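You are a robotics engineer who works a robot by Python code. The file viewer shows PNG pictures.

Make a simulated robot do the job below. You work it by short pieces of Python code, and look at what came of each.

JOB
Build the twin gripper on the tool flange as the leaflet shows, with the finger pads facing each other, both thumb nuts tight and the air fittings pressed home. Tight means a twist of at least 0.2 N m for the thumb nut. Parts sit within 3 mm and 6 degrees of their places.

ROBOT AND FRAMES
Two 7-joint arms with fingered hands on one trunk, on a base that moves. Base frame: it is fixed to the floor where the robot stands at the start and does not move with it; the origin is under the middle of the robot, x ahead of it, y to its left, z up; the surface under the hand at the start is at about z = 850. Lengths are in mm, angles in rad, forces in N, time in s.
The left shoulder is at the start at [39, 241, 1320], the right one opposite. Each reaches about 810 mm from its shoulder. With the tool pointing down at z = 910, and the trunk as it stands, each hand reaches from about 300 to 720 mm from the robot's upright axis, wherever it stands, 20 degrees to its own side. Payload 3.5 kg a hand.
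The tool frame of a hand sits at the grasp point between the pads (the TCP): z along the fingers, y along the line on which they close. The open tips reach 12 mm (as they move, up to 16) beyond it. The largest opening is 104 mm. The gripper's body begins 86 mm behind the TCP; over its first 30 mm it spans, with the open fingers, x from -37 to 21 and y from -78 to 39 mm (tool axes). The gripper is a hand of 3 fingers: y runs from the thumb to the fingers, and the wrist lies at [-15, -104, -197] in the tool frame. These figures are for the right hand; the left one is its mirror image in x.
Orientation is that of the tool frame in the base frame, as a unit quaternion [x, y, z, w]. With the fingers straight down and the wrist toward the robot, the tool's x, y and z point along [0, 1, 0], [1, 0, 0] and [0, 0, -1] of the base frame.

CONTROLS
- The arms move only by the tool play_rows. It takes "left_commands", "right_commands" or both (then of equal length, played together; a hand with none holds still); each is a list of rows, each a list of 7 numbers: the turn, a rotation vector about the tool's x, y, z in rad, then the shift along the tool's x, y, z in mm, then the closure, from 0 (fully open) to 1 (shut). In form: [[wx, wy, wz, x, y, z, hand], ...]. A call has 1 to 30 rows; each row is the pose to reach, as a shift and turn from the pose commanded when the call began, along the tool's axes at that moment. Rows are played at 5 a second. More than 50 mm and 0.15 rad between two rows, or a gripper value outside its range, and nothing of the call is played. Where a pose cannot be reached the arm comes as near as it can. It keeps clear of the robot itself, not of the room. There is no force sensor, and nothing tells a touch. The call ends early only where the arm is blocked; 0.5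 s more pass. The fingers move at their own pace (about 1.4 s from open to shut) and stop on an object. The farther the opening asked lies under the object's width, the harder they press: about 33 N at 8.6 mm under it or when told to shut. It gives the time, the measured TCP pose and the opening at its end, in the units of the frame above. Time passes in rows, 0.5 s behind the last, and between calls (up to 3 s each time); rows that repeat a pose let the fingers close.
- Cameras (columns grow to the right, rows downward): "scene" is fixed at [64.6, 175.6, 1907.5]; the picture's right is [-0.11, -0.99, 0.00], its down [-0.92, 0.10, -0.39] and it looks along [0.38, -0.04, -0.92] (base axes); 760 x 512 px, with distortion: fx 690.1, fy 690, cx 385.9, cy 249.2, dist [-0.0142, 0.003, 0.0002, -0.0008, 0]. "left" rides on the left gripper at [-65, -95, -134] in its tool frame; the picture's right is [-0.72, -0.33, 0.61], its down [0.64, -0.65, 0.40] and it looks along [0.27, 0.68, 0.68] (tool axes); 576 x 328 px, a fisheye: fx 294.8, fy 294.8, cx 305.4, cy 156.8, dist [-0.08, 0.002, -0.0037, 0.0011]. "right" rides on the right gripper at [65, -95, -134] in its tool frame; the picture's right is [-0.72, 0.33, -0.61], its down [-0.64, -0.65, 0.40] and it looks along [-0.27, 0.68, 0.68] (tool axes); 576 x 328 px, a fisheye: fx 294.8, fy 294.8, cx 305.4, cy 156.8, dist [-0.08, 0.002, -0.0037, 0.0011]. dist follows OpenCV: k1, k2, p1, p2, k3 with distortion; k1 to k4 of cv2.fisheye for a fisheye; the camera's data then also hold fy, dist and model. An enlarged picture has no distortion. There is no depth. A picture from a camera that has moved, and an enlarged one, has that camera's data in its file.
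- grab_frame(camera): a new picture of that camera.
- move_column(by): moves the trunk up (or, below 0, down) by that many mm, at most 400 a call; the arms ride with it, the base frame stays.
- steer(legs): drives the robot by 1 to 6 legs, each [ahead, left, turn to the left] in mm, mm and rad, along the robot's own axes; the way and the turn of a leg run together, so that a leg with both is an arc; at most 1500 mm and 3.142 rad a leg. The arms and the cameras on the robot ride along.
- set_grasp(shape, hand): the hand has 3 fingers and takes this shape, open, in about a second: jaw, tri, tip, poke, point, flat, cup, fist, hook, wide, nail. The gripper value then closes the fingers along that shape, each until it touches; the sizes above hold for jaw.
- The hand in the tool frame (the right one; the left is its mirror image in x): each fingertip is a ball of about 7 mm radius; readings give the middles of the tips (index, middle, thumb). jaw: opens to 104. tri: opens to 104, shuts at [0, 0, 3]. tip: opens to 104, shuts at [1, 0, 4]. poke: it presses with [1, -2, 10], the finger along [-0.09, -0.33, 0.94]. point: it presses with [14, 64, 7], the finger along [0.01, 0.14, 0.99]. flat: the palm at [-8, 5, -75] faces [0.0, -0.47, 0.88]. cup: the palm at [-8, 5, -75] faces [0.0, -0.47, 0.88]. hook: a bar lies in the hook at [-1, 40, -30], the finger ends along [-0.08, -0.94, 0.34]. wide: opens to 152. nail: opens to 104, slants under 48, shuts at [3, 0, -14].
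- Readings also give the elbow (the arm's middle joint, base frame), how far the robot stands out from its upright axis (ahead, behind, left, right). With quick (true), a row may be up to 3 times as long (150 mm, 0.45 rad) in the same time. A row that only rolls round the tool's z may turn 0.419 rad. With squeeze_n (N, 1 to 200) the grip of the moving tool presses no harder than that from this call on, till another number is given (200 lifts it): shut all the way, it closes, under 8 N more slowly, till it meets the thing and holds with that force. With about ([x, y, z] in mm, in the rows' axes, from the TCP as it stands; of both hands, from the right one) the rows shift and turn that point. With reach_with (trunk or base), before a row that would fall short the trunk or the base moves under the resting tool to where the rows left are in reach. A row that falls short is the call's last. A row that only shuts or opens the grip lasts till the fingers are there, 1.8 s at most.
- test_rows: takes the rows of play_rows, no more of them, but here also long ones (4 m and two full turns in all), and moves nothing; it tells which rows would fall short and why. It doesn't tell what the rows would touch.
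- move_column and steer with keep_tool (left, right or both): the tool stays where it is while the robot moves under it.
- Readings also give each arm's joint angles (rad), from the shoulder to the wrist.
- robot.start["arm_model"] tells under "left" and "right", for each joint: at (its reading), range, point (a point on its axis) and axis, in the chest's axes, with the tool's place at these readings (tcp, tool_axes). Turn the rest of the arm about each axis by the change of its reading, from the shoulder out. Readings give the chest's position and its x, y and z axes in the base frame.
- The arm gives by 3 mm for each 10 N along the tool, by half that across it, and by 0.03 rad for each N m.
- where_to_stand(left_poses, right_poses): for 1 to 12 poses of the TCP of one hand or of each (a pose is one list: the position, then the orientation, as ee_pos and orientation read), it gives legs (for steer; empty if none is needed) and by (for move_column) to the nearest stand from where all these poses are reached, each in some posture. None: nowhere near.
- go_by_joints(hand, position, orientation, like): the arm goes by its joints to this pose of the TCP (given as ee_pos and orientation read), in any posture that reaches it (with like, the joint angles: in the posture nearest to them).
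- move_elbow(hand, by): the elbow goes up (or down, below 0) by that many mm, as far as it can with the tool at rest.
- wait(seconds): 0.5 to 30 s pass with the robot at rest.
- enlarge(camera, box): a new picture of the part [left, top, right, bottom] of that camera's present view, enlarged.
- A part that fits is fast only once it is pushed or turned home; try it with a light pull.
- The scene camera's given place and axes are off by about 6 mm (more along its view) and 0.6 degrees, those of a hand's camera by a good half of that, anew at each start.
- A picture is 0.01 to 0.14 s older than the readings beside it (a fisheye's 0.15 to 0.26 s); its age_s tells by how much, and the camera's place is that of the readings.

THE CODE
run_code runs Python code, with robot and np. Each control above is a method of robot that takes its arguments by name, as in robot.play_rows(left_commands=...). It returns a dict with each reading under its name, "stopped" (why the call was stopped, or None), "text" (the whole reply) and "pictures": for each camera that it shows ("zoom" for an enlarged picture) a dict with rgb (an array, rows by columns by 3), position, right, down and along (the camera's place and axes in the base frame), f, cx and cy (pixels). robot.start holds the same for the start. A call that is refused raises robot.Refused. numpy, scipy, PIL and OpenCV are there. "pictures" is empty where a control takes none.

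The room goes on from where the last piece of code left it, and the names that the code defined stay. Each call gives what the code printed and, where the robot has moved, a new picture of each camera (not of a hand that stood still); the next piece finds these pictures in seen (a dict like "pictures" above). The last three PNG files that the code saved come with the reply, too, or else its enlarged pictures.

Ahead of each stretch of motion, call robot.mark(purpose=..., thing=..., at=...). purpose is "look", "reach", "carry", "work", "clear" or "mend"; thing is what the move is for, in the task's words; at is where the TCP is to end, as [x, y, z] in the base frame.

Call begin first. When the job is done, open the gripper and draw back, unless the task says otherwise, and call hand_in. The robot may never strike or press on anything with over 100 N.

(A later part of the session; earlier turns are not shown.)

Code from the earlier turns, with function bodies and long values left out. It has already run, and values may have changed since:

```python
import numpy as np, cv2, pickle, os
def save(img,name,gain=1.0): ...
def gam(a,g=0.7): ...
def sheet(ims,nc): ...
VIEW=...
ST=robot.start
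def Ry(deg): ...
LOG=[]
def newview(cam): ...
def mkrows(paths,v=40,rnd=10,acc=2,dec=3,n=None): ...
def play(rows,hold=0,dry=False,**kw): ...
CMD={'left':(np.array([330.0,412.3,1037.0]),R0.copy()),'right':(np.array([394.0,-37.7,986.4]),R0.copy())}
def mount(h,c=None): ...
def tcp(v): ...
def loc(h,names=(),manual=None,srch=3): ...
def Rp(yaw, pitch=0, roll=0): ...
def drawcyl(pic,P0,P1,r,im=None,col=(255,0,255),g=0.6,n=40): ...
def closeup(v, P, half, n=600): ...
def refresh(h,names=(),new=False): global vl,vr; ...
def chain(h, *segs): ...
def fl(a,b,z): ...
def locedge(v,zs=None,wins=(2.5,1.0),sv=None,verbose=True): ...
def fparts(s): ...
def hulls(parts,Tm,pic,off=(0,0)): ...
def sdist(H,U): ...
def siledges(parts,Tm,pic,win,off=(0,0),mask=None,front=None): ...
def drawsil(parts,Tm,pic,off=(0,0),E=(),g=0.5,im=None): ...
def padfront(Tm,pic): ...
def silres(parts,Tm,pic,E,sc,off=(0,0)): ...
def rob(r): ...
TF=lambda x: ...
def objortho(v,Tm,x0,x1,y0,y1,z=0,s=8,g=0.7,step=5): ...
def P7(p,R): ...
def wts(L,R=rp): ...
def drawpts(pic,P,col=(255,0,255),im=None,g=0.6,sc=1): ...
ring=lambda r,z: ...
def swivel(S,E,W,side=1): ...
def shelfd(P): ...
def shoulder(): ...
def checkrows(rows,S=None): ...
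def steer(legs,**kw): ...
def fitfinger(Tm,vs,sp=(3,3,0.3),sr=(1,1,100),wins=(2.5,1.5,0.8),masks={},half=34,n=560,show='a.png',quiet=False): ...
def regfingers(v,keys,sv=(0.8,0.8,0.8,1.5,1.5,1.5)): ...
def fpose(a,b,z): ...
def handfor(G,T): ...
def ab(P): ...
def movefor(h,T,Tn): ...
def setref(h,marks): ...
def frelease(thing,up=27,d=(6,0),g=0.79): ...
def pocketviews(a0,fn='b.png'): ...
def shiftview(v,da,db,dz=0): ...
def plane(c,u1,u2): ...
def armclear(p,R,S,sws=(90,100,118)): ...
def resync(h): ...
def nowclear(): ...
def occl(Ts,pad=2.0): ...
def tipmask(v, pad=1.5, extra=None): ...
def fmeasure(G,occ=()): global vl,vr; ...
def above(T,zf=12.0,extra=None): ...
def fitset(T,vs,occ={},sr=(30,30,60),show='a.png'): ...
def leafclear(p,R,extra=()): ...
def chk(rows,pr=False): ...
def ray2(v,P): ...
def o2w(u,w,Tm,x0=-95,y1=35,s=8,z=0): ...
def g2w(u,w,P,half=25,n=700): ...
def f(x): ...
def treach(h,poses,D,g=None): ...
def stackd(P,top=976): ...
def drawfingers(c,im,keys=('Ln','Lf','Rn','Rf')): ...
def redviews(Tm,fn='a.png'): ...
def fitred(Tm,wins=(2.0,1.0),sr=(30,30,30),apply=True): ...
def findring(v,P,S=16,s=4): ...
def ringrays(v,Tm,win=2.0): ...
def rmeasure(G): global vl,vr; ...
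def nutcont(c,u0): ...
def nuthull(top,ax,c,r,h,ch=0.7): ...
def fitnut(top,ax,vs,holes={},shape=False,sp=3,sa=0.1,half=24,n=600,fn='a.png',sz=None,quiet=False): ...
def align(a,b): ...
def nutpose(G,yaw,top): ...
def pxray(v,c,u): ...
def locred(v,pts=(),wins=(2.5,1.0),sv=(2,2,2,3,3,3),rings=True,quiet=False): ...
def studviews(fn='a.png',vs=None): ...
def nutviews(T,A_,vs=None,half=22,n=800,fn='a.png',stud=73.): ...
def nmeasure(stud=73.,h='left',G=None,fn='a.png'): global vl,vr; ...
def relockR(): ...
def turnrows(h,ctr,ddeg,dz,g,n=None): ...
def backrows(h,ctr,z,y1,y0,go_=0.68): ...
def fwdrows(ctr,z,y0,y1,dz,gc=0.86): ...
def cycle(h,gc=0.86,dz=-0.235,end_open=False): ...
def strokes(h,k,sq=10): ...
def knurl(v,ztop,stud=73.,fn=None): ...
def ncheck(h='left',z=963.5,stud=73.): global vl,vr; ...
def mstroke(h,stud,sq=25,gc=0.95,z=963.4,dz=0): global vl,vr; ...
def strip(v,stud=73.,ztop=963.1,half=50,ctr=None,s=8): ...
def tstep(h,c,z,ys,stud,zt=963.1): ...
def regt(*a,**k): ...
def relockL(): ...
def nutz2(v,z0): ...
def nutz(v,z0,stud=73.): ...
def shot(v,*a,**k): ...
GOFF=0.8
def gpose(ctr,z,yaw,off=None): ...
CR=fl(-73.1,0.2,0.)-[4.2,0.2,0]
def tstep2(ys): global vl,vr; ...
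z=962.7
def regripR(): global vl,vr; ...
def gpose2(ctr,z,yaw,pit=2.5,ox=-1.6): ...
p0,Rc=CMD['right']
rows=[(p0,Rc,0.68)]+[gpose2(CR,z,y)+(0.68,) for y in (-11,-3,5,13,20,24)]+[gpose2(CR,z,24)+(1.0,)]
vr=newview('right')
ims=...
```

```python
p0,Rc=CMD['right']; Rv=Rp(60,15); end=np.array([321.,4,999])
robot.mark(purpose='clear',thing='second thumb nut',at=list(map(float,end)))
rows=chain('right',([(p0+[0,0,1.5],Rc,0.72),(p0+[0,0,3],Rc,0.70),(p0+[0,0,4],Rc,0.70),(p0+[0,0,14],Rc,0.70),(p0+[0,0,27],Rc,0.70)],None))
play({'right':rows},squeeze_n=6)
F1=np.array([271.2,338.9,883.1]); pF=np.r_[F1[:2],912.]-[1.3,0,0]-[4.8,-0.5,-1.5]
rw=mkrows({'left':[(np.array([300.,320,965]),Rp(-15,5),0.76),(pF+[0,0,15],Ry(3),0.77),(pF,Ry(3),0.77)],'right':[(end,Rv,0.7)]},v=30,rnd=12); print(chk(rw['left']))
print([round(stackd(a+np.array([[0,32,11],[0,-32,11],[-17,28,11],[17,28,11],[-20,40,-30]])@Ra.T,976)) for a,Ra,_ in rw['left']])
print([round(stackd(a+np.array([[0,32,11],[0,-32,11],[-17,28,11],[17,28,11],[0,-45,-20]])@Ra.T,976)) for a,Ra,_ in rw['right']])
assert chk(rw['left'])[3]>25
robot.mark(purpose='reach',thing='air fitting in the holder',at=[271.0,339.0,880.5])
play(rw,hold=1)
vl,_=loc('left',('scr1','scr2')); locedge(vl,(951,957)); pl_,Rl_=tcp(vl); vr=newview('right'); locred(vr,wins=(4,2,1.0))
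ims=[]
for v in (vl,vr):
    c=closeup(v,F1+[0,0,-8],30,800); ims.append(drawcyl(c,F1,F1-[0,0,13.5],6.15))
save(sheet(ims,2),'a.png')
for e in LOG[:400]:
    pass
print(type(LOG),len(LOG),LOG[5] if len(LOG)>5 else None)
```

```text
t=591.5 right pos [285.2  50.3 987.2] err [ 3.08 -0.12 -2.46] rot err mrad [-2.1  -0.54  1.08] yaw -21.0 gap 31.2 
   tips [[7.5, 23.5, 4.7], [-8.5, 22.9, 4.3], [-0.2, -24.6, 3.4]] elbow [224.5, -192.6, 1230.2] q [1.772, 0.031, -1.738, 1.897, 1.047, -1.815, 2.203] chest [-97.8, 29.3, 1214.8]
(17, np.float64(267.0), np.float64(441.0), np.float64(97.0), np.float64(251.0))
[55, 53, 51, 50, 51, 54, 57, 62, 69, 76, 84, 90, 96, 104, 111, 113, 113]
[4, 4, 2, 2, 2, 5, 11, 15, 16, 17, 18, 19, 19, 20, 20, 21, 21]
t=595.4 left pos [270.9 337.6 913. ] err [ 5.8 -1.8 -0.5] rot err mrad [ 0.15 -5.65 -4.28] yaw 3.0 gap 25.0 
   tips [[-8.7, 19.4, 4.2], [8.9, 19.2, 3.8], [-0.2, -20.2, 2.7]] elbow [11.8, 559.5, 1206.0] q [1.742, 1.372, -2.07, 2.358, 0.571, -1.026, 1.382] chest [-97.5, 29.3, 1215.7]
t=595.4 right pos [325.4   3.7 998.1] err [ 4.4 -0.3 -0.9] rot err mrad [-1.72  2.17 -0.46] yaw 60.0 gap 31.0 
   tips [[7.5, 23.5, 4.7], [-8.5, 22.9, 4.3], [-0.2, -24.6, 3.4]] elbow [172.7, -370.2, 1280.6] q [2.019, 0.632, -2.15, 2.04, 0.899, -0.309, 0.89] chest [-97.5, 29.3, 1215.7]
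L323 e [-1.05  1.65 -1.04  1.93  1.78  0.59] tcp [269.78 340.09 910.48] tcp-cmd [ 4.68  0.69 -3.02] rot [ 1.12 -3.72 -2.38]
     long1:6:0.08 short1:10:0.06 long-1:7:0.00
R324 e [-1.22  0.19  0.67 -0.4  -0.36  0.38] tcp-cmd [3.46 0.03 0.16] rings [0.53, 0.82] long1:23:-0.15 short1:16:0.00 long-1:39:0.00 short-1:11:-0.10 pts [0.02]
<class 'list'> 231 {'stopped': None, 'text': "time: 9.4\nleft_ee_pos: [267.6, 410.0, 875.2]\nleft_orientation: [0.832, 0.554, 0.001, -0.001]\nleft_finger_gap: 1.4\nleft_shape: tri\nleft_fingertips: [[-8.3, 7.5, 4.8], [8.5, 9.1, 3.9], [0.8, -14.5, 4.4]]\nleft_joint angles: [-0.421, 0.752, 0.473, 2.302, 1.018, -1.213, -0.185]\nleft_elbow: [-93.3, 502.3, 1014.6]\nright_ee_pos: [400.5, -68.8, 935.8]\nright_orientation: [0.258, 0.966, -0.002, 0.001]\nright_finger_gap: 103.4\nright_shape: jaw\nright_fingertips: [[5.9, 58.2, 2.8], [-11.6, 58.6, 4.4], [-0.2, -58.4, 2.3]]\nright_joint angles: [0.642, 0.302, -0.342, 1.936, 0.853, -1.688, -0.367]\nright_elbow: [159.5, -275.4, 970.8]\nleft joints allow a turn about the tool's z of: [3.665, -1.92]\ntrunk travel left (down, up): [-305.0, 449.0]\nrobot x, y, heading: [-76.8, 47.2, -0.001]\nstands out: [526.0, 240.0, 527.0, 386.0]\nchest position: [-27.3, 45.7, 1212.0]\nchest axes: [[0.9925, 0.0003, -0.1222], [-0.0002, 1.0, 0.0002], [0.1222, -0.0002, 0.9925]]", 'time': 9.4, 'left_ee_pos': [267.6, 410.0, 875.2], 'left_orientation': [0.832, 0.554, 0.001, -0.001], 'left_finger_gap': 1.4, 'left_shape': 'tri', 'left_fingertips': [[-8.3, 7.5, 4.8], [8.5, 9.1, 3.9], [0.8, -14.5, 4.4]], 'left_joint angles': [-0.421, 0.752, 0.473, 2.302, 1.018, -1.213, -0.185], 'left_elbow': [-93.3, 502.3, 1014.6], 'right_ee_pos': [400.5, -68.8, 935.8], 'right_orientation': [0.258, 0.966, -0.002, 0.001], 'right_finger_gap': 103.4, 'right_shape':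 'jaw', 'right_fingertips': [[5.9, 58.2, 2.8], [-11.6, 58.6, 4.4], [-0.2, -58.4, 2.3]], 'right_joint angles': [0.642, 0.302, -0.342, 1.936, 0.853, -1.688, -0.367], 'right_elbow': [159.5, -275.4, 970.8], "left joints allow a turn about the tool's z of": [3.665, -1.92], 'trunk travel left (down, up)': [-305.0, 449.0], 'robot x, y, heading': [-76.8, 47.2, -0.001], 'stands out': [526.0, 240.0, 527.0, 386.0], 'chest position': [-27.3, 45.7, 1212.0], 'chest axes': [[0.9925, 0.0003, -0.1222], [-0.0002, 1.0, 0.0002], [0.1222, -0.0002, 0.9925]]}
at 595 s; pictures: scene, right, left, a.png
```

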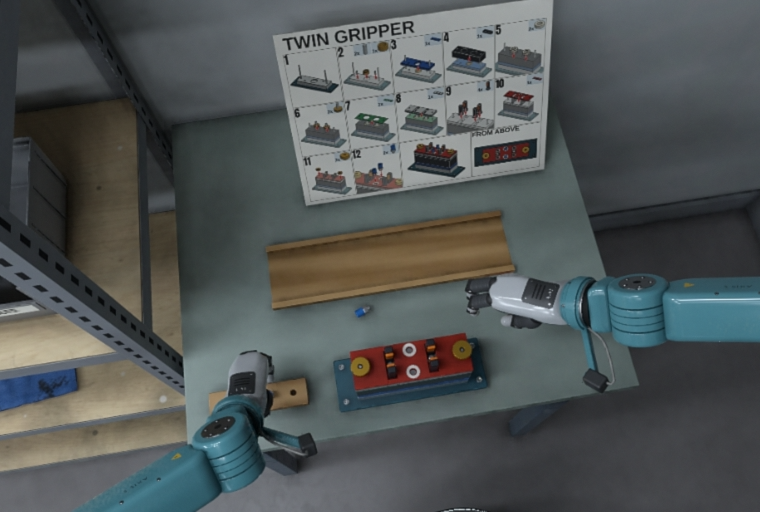

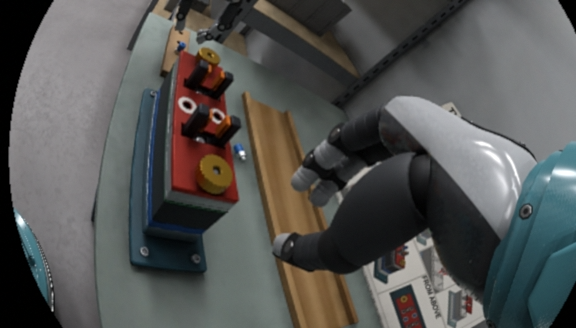

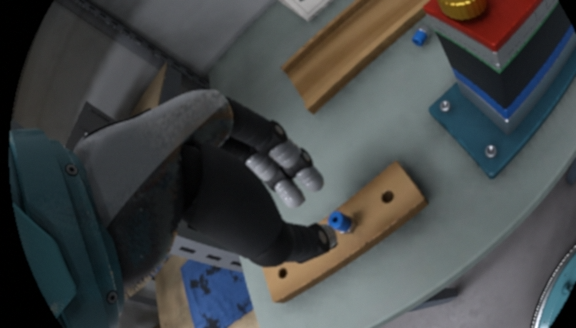

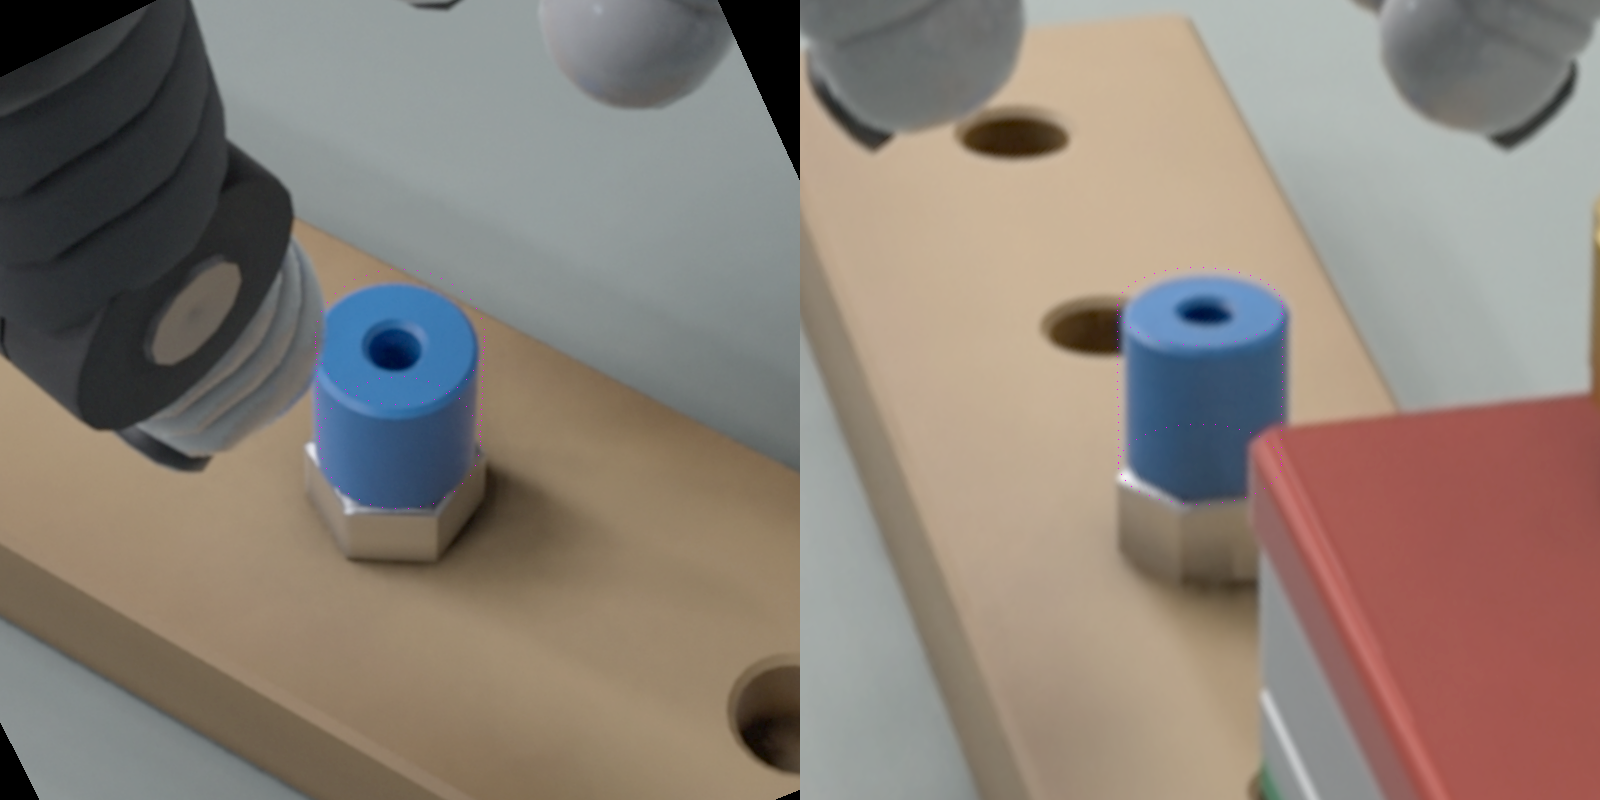

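```python
s=robot.grab_frame(camera='scene')['pictures']['scene']
z=robot.enlarge(camera='scene',box=[300,260,430,350])['pictures']['zoom']
save(gam(s['rgb']),'s.png'); save(gam(z['rgb']),'z.png')
l=robot.grab_frame(camera='left')['pictures']['left']; r=robot.grab_frame(camera='right')['pictures']['right']
save(np.vstack([gam(l['rgb']),gam(r['rgb'])]),'lr.png')
print(z['rgb'].shape, F1, vl, vr)
```

```text
(511, 760, 3) [271.2 338.9 883.1] L323 R324
at 595 s; pictures: s.png, z.png, lr.png
```

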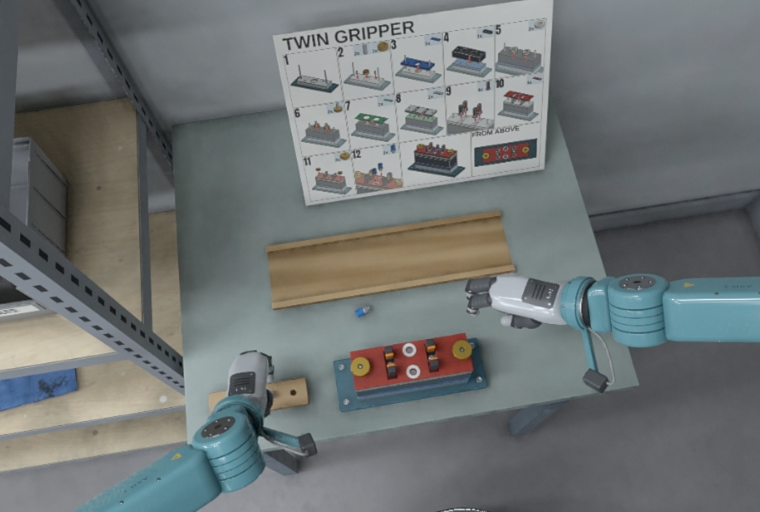

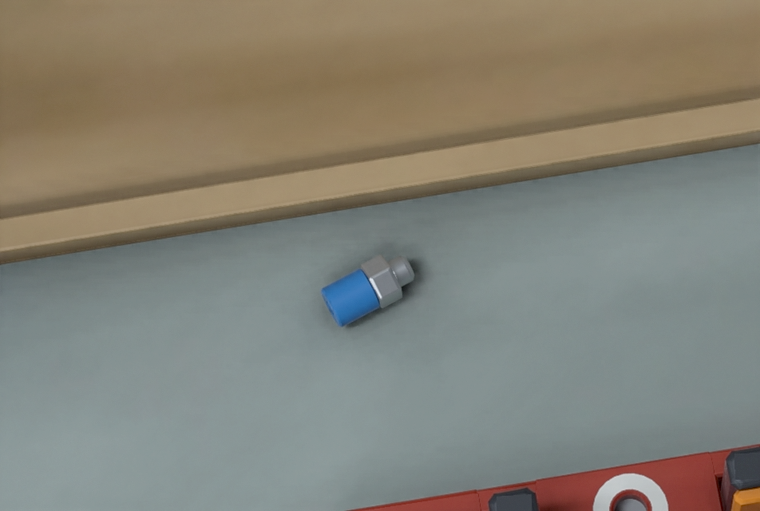

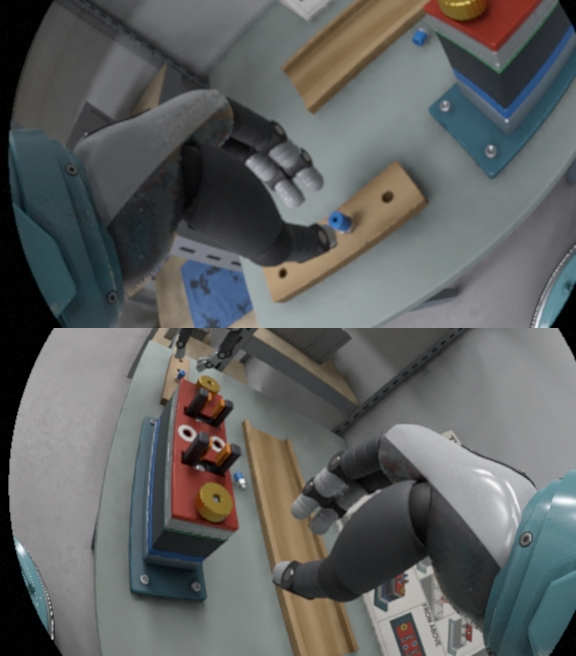

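```python
robot.mark(purpose='reach',thing='air fitting',at=[270.0,338.8,881.0])
rows=mkrows({'left':[(np.array([265.2,338.2,882.8]),Ry(3),0.8)]},v=12,acc=2,dec=2)
print(len(rows['left']),chk(rows['left']))
r=play(rows)
print(ST['left_ee_pos'],ST['left_fingertips'],ST['left_finger_gap'])
v=refresh('left',new=True)
c=closeup(v,F1+[0,0,-6],30,800)
print(tcp(v)[0])
save(drawcyl(c,F1,F1-[0,0,13.5],6.15),'a.png')
```

```text
4 (4, np.float64(272.0), np.float64(283.0), np.float64(116.0), np.float64(272.0))
t=596.7 left pos [270.2 336.7 882.1] err [ 5.  -1.5 -0.7] rot err mrad [ 0.15 -5.65 -4.28] yaw 3.0 gap 22.4 
   tips [[-9.3, 18.5, 4.0], [8.8, 18.7, 3.1], [-0.4, -19.1, 3.2]] elbow [24.0, 557.0, 1202.3] q [1.738, 1.316, -2.178, 2.314, 0.456, -0.981, 1.489] chest [-97.4, 29.5, 1214.1]
[270.2, 336.7, 882.1] [[-9.3, 18.5, 4.0], [8.8, 18.7, 3.1], [-0.4, -19.1, 3.2]] 22.4
[270.22 336.81 880.43]
at 597 s; pictures: scene, left, a.png
```

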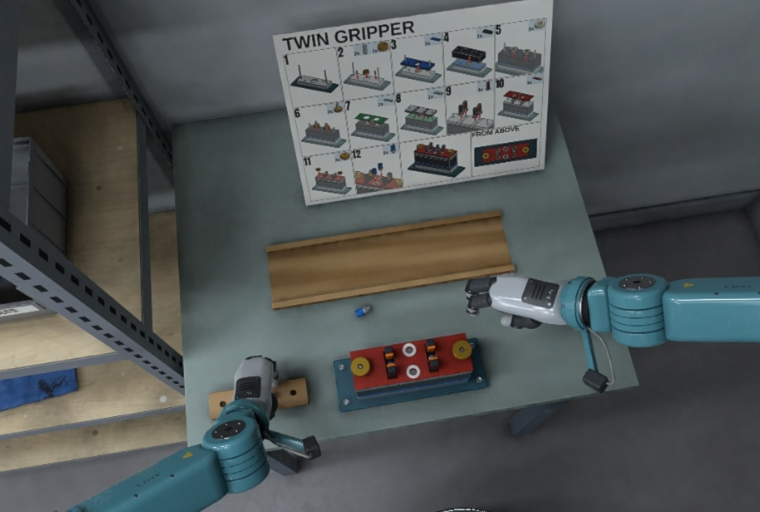

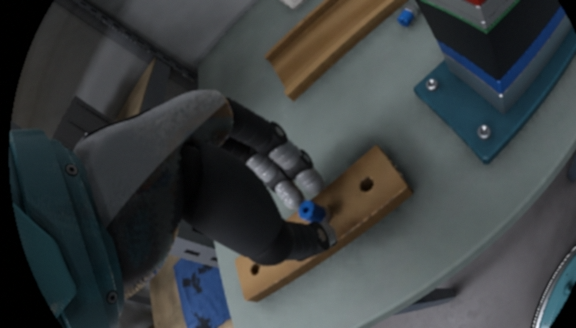

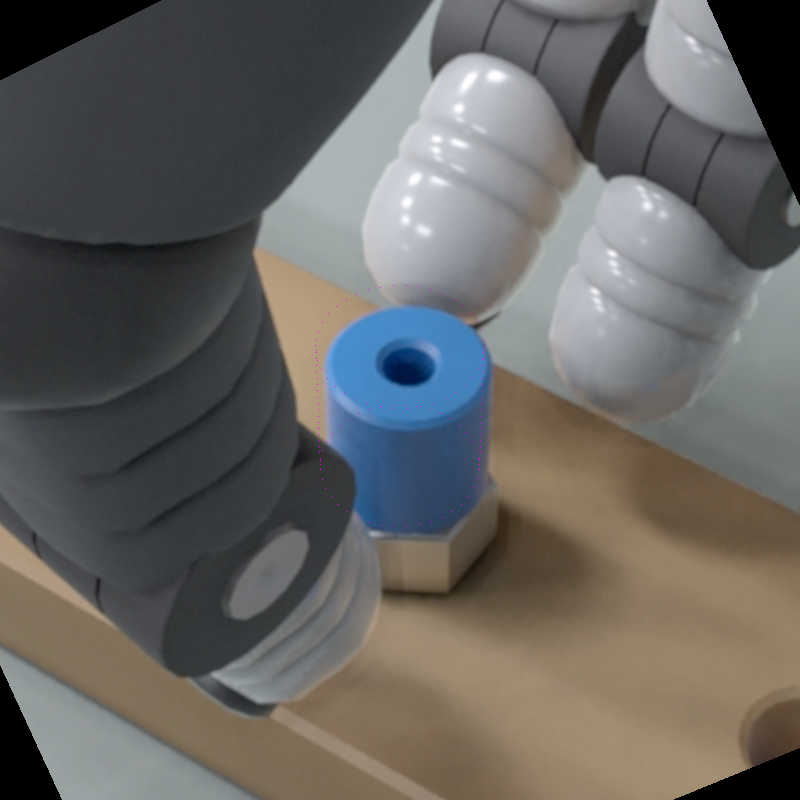

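```python
vl=v
def toolray(v,c,u):
    h=VIEW[v]['cam']; mp,mr=mount(h); return mp, mr@pxray(v,c,u)
o,d=toolray(v,c,(408,366))
for zt in (-1,-2,-3,-4,-5):
    print(zt,(o+d*(zt-o[2])/d[2]).round(2))
print(o,d)
try:
    loc('left',('scr1','scr2')); print(vl,tcp(vl))
except Exception as e: print('E',e)
```

```text
-1 [ 1.27  0.98 -1.  ]
-2 [ 0.76  0.23 -2.  ]
-3 [ 0.25 -0.52 -3.  ]
-4 [-0.26 -1.27 -4.  ]
-5 [-0.77 -2.03 -5.  ]
[ -67.   -99.7 -134.8] [0.38 0.56 0.74]
L325 (array([270.22, 336.81, 880.43]), array([[-0.05,  1.  ,  0.01],
       [ 1.  ,  0.05,  0.  ],
       [ 0.  ,  0.01, -1.  ]]))
at 597 s; pictures: 3609_zoom.png, 3610_zoom.png
```

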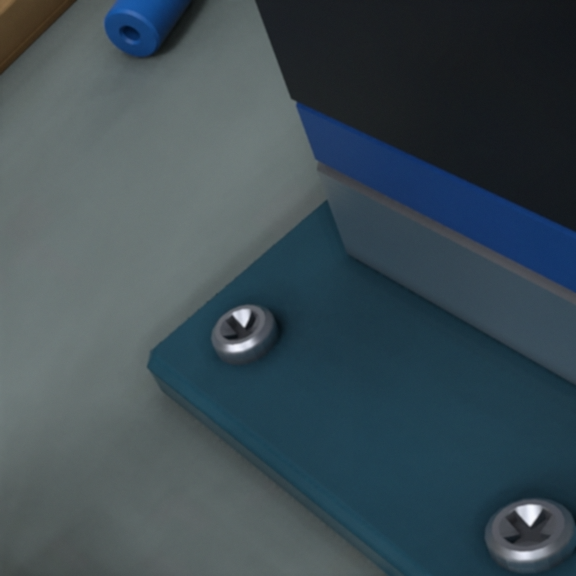

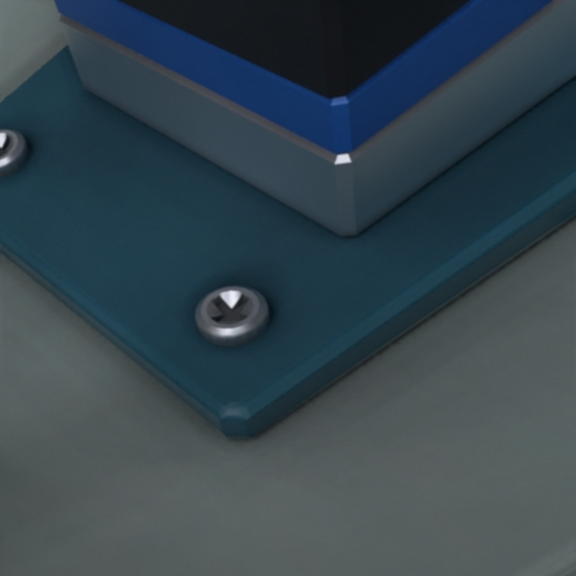

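```python
p0,Rc=CMD['left']
r=play({'left':[(p0,Rc,0.95)]*1},hold=2,squeeze_n=7)
print(ST['left_fingertips'],ST['left_finger_gap'])
v=refresh('left',new=True)
c=closeup(v,F1+[0,0,-6],30,800)
save(gam(c['rgb']),'a.png')
```

```text
t=598.2 left pos [270.1 336.8 882.2] err [ 4.9 -1.4 -0.6] rot err mrad [ 0.15 -5.65 -4.28] yaw 3.0 gap 7.5 
   tips [[-9.1, 6.7, 2.6], [8.9, 10.3, 2.7], [0.4, -11.0, 2.5]] elbow [24.0, 557.0, 1202.3] q [1.738, 1.316, -2.178, 2.314, 0.456, -0.979, 1.489] chest [-97.4, 29.6, 1214.1]
[[-9.1, 6.7, 2.6], [8.9, 10.3, 2.7], [0.4, -11.0, 2.5]] 7.5
at 598 s; pictures: scene, left, a.png
```

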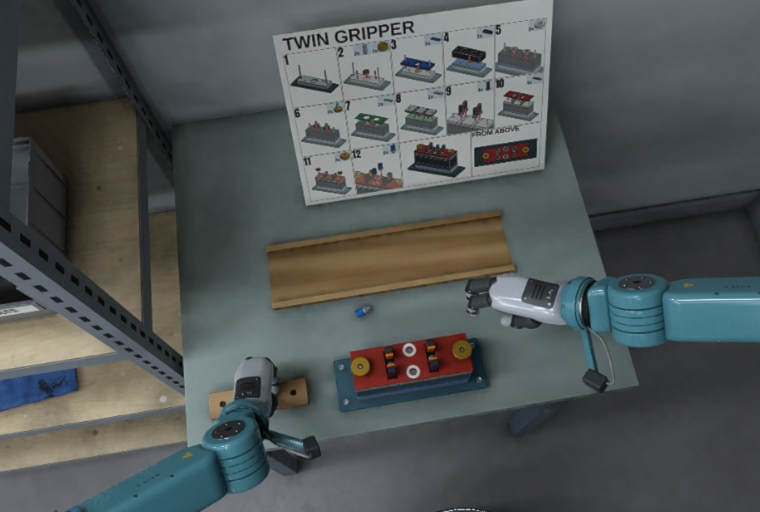

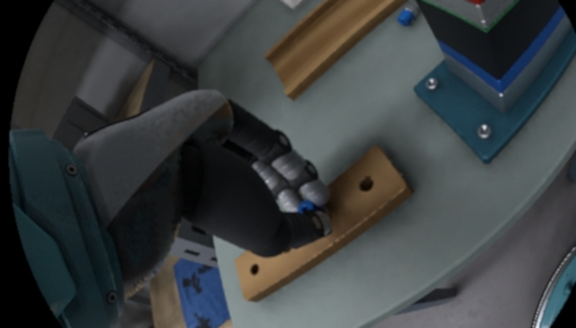

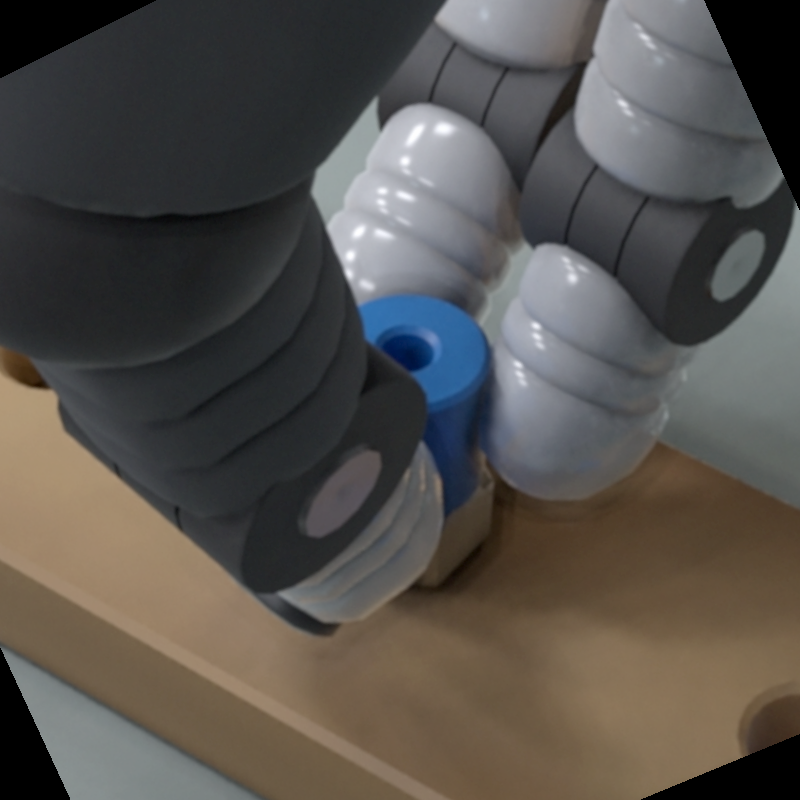

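```python
g=robot.grab_frame(camera='left')
print([k for k in g.keys()])
print(g.get('left_fingertips'),g.get('left_finger_gap'),g.get('time'))
v=refresh('left')
c=closeup(v,F1+[0,0,-6],30,800)
save(gam(c['rgb']),'a.png')
print(g['text'][:1500])
```

```text
['stopped', 'text', 'taken', 'pictures']
None None None
taken
at 598 s; pictures: a.png
```

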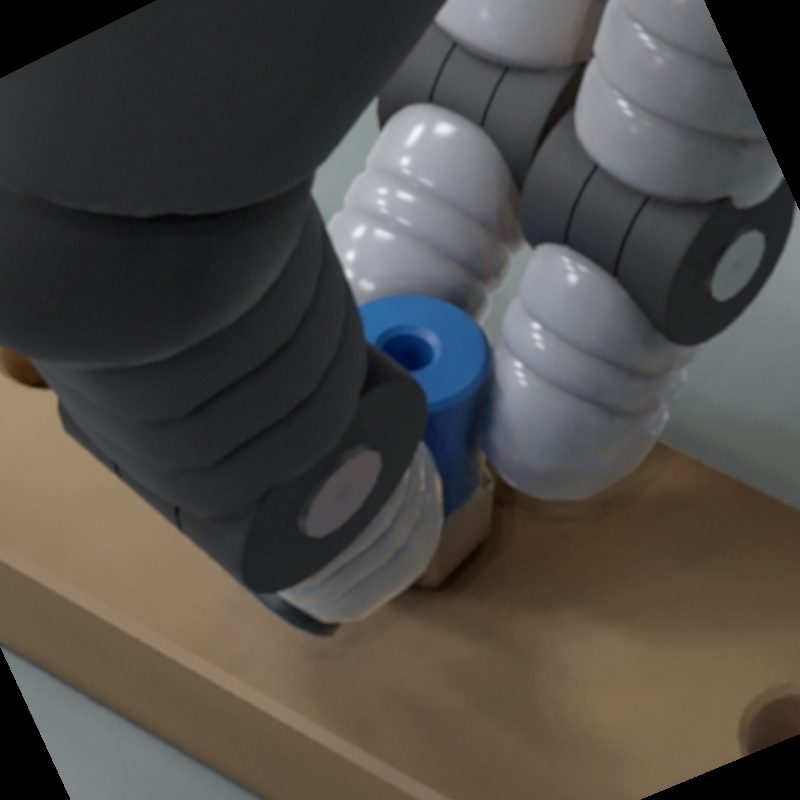

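```python
p0,Rc=CMD['left']
p1=p0+[-0.1,1.7,0]
rows=[(p0+[0,0.3,0],Rc,0.88),(p1,Rc,0.88),(p1,Rc,0.88)]
r=play({'left':rows})
v=refresh('left',new=True)
c=closeup(v,F1+[0,0,-6],30,800)
save(gam(c['rgb']),'a.png')
```

```text
t=599.6 left pos [270.2 339.7 882.8] err [ 5.1 -0.2  0. ] rot err mrad [ 0.15 -5.65 -4.28] yaw 3.0 gap 13.0 
   tips [[-9.4, 13.4, 4.4], [9.1, 13.0, 2.4], [0.0, -13.2, 2.8]] elbow [21.0, 555.3, 1199.3] q [1.74, 1.325, -2.178, 2.314, 0.456, -0.976, 1.48] chest [-97.4, 29.6, 1214.1]
at 600 s; pictures: scene, left, a.png
```

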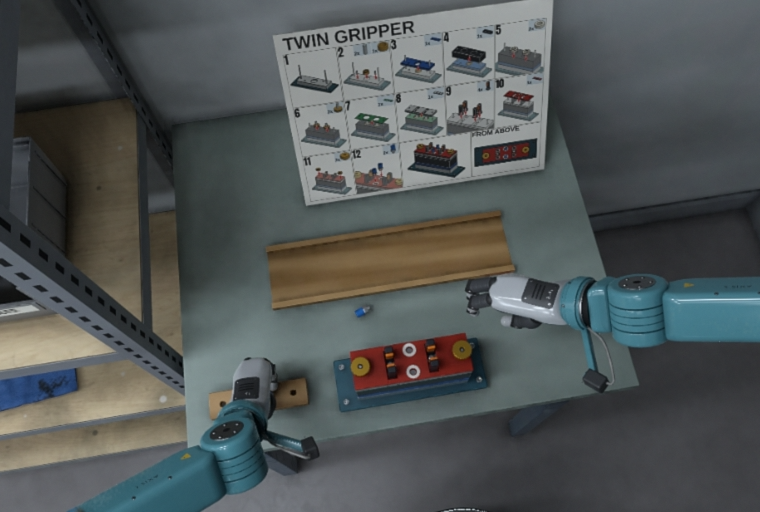

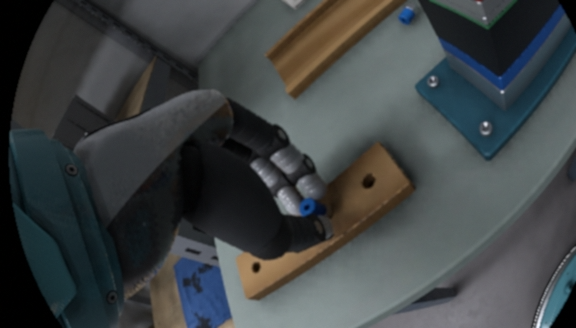

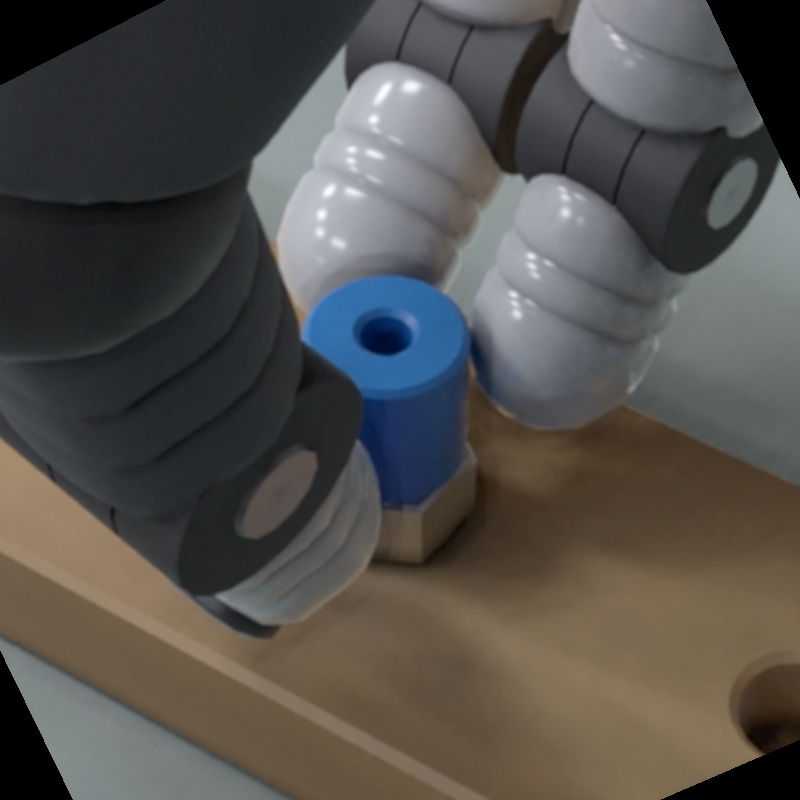

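```python
vl=v
o,d=toolray(v,c,(386.5,333.5))
for zt in (-1,-2,-3,-4):
    print(zt,(o+d*(zt-o[2])/d[2]).round(2))
```

```text
-1 [ 0.02  2.35 -1.  ]
-2 [-0.48  1.59 -2.  ]
-3 [-0.98  0.82 -3.  ]
-4 [-1.48  0.06 -4.  ]
at 600 s; pictures: none, as the robot has not moved
```

```python
p0,Rc=CMD['left']
r=play({'left':[(p0,Rc,0.95)]*1},hold=1,squeeze_n=7)
v=refresh('left',new=True)
c=closeup(v,F1+[0,0,-6],30,800)
save(gam(c['rgb']),'a.png')
def circ3(T):
    T=np.array(T)[:,:2]; A=2*(T[1:]-T[0]); b=(T[1:]**2).sum(1)-(T[0]**2).sum(); cc=np.linalg.solve(A,b); return cc.round(2),np.linalg.norm(T[0]-cc).round(2)
print(circ3(ST['left_fingertips']))
```

```text
t=601.2 left pos [270.1 339.5 882.9] err [ 5.  -0.4  0.1] rot err mrad [ 0.15 -5.65 -7.11] yaw 3.0 gap 6.6 
   tips [[-8.0, 8.8, 3.7], [9.3, 11.3, 4.3], [-0.1, -8.8, 2.6]] elbow [21.0, 555.3, 1199.3] q [1.74, 1.325, -2.178, 2.314, 0.456, -0.976, 1.48] chest [-97.5, 29.5, 1214.1]
(array([1.73, 2.59]), np.float64(11.54))
at 601 s; pictures: scene, left, a.png
```

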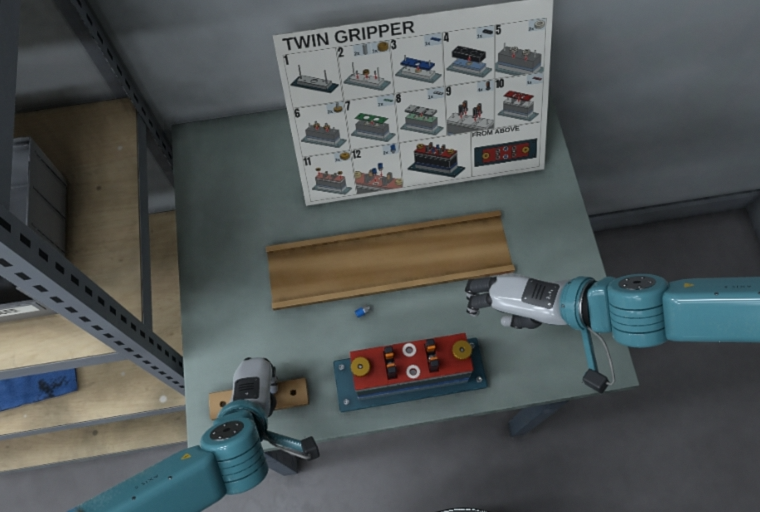

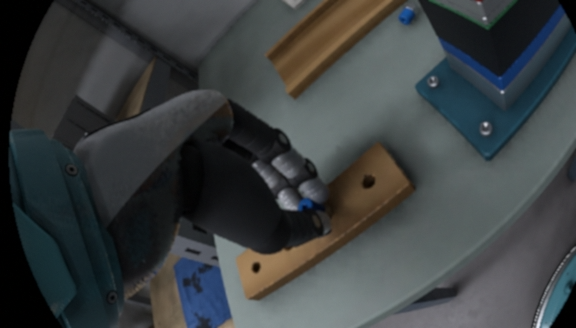

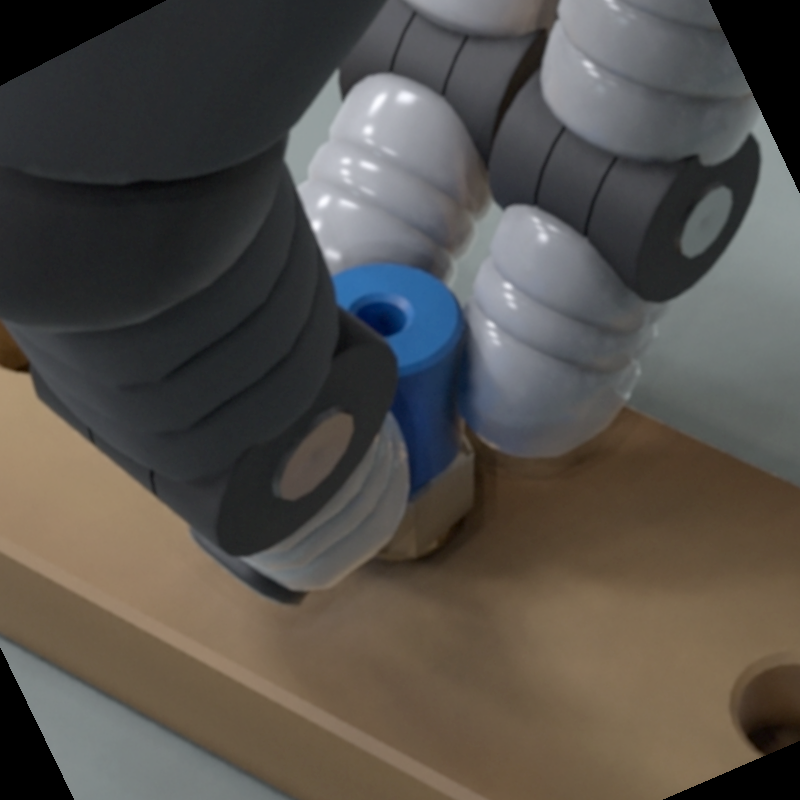

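```python
p0,Rc=CMD['left']
o,d=toolray(v,c,(381,317)); print([(o+d*(zt-o[2])/d[2]).round(2) for zt in (-2,-3)])
robot.mark(purpose='carry',thing='air fitting',at=list(map(float,fl(0,16,972))))
rows=mkrows({'left':[(p0+[0,0,22],Rc,0.95)]},v=8,acc=2,dec=1)
print(len(rows['left']))
r=play(rows)
v=refresh('left',new=True)
pt,Rt=tcp(v)
c=closeup(v,pt+[2,0,-4],30,800)
save(gam(c['rgb']),'a.png')
print(circ3(ST['left_fingertips']))
vr=refresh('right')
c2=closeup(vr,pt+[2,0,-8],30,800); save(gam(c2['rgb']),'b.png')
```

```text
[array([ 0.85,  2.65, -2.  ]), array([ 0.34,  1.88, -3.  ])]
5
t=602.7 left pos [270.3 339.7 903.4] err [ 5.2 -0.2 -1.4] rot err mrad [ 0.15 -5.65 -7.11] yaw 3.0 gap 5.6 
   tips [[-9.4, 8.6, 4.6], [9.3, 11.3, 4.3], [0.4, -10.1, 2.9]] elbow [12.0, 561.4, 1205.4] q [1.791, 1.358, -2.145, 2.351, 0.545, -1.009, 1.414] chest [-97.4, 29.6, 1214.1]
(array([1.07, 2.17]), np.float64(12.29))
at 603 s; pictures: scene, left, a.png, b.png
```

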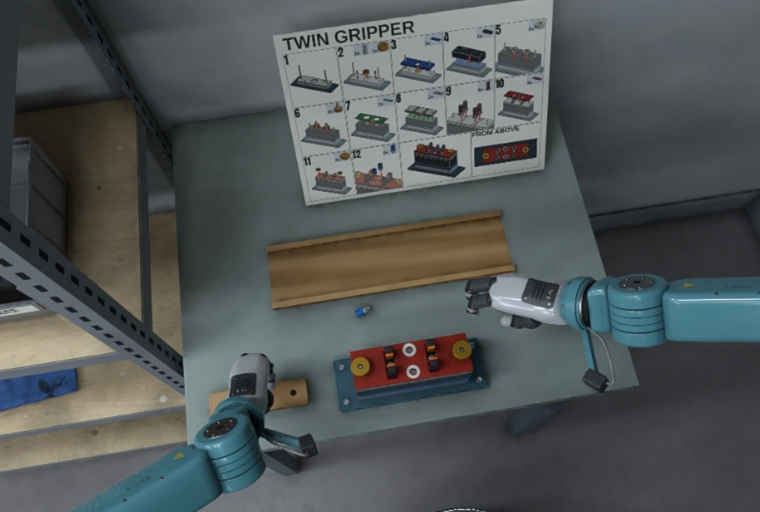

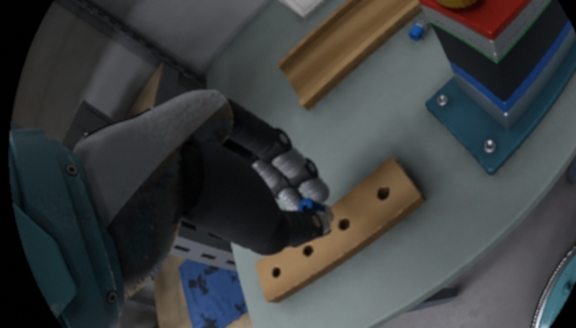

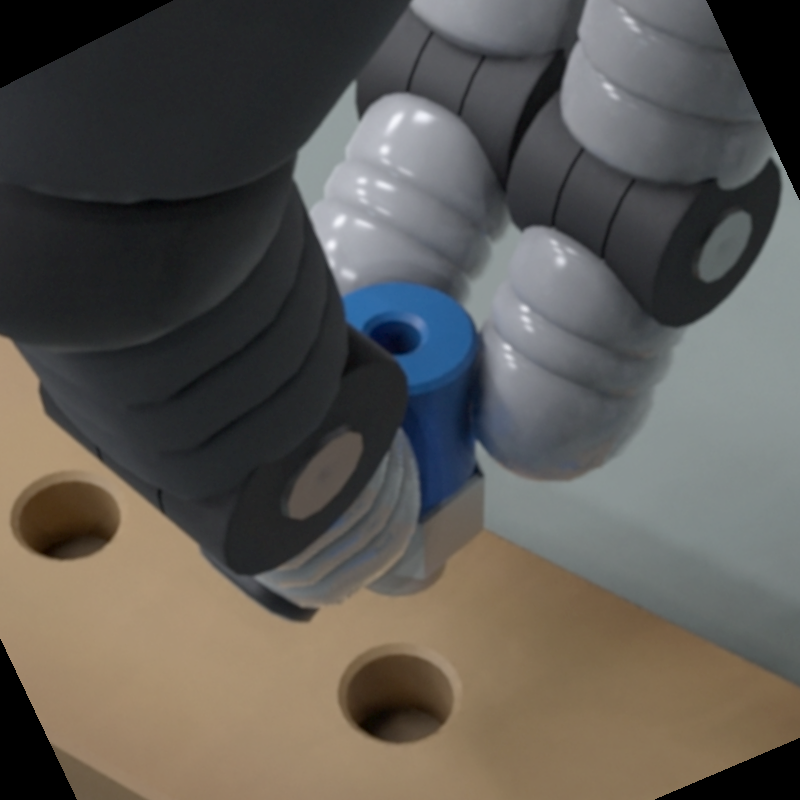

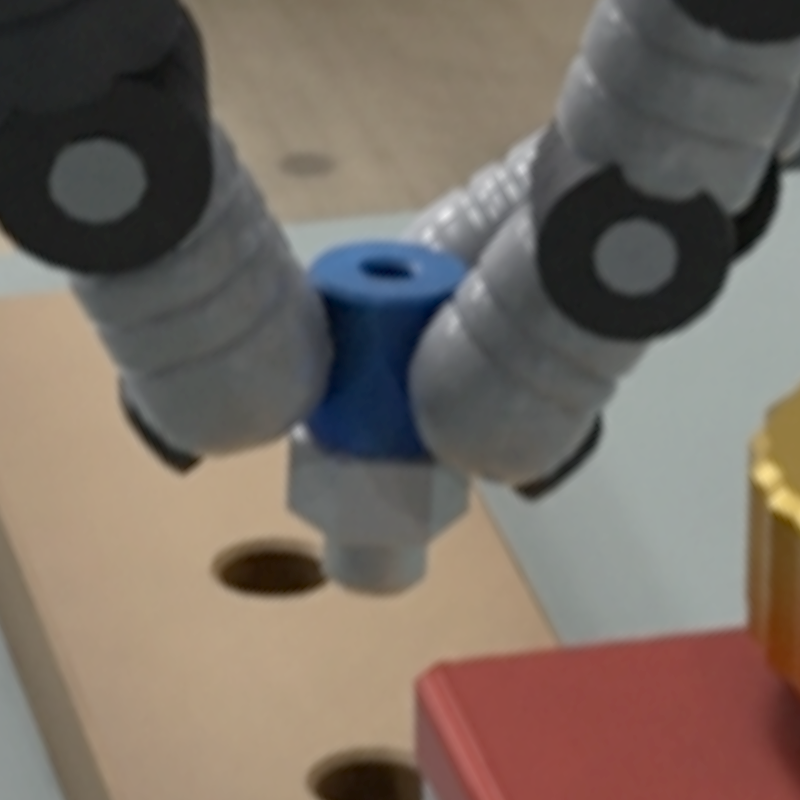

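```python
o,d=toolray(v,c,(394.5,337)); print([(o+d*(zt-o[2])/d[2]).round(2) for zt in (-2,-3)])
p0,Rc=CMD['left']
PF=np.array(fl(-0.1,15.8,948.8)); print(PF)
tg=np.array([292.3,122.4,983.])
rows=mkrows({'left':[(np.array([267,325,965.]),Rc,0.95),(np.array([280,245,1014.]),),(np.array([292.3,122.4,1014.]),),(tg,)]},v=28,rnd=22,acc=3,dec=3)
print(len(rows['left']),chk(rows['left']))
for r_ in rows['left']:
    P=r_[0]+[4.8,-0.7,-1.5]; print(P.round(1),np.round(ab(P),1),'tip z',round(P[2]-23,1))
print(treach('left',[(r_[0],r_[1]) for r_ in rows['left']],np.zeros(3))[:300])
```

```text
[array([ 0.71,  2.5 , -2.  ]), array([ 0.2 ,  1.73, -3.  ])]
[298.18 122.55 948.8 ]
15 (15, np.float64(248.0), np.float64(300.0), np.float64(35.0), np.float64(285.0))
[270.  338.1 907.5] [216.7  -0.6 907.5] tip z 884.5
[270.4 334.9 920. ] [213.5  -0.4 920. ] tip z 897.0
[271.3 328.9 940.3] [207.4   0.1 940.3] tip z 917.3
[273.  317.5 961.5] [195.9   1.2 961.5] tip z 938.5
[275.8 299.5 977.9] [177.8   3.1 977.9] tip z 954.9
[279.3 278.1 991.6] [156.3   5.3 991.6] tip z 968.6
[ 282.7  255.8 1003.4] [ 133.8    7.6 1003.4] tip z 980.4
[ 285.8  232.  1010.4] [ 109.9    9.4 1010.4] tip z 987.4
[ 288.5  206.8 1012.3] [  84.6   10.7 1012.3] tip z 989.3
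[ 291.1  181.1 1012.5] [  58.8   11.9 1012.5] tip z 989.5
[ 293.7  155.9 1011.9] [  33.4   13.1 1011.9] tip z 988.9
[ 295.8  134.9 1007.1] [  12.4   14.1 1007.1] tip z 984.1
[296.8 125.1 995.3] [  2.6  14.5 995.3] tip z 972.3
[297.  122.4 985.1] [ -0.2  14.6 985.1] tip z 962.1
[297.1 121.7 981.5] [ -0.9  14.7 981.5] tip z 958.5
every row is in reach
left fingertips at the last pose, as now bent (base frame): [[307.0, 113.0, 978.0], [308.0, 132.0, 978.0], [287.0, 121.0, 979.0]]
at 603 s; pictures: scene
```

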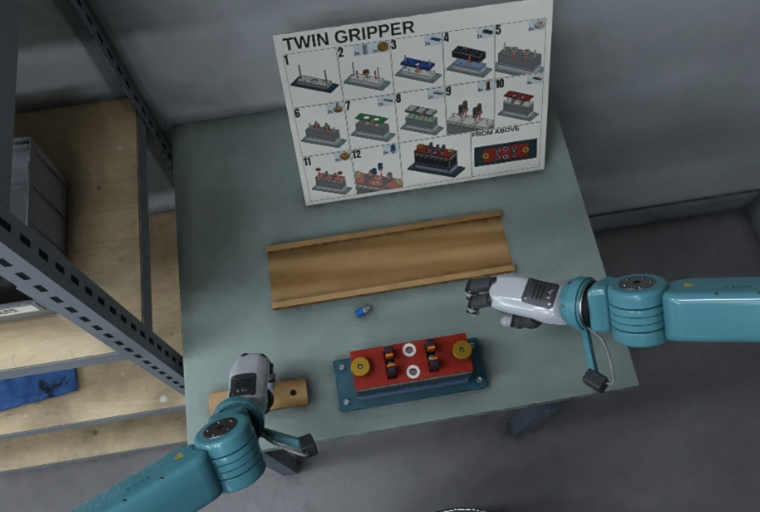

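```python
tg=np.array([292.0,122.9,981.])
rows=mkrows({'left':[(np.array([267,325,965.]),Rc,0.95),(np.array([280,245,1014.]),),(np.array([292.0,122.9,1014.]),),(tg,)]},v=28,rnd=22,acc=3,dec=3)
r=play(rows)
print(circ3(ST['left_fingertips']))
vl=refresh('left',new=True); vr=refresh('right')
pt,Rt=tcp(vl)
c=closeup(vl,PF+[0,0,16],36,800); c2=closeup(vr,PF+[0,0,16],36,800)
save(np.hstack([gam(c['rgb']),gam(c2['rgb'])]),'a.png')
```

```text
t=606.3 left pos [297.8 121.4 978.6] err [ 5.8 -1.5 -2.4] rot err mrad [ 0.15 -5.65 -4.28] yaw 3.0 gap 6.4 
   tips [[-8.0, 9.0, 4.4], [9.2, 10.8, 2.4], [0.4, -10.1, 2.9]] elbow [194.0, 402.9, 1250.5] q [1.888, 0.543, -1.883, 2.25, 0.918, -1.452, 1.861] chest [-95.9, 30.5, 1209.4]
(array([1.45, 1.76]), np.float64(11.91))
at 606 s; pictures: scene, left, a.png
```

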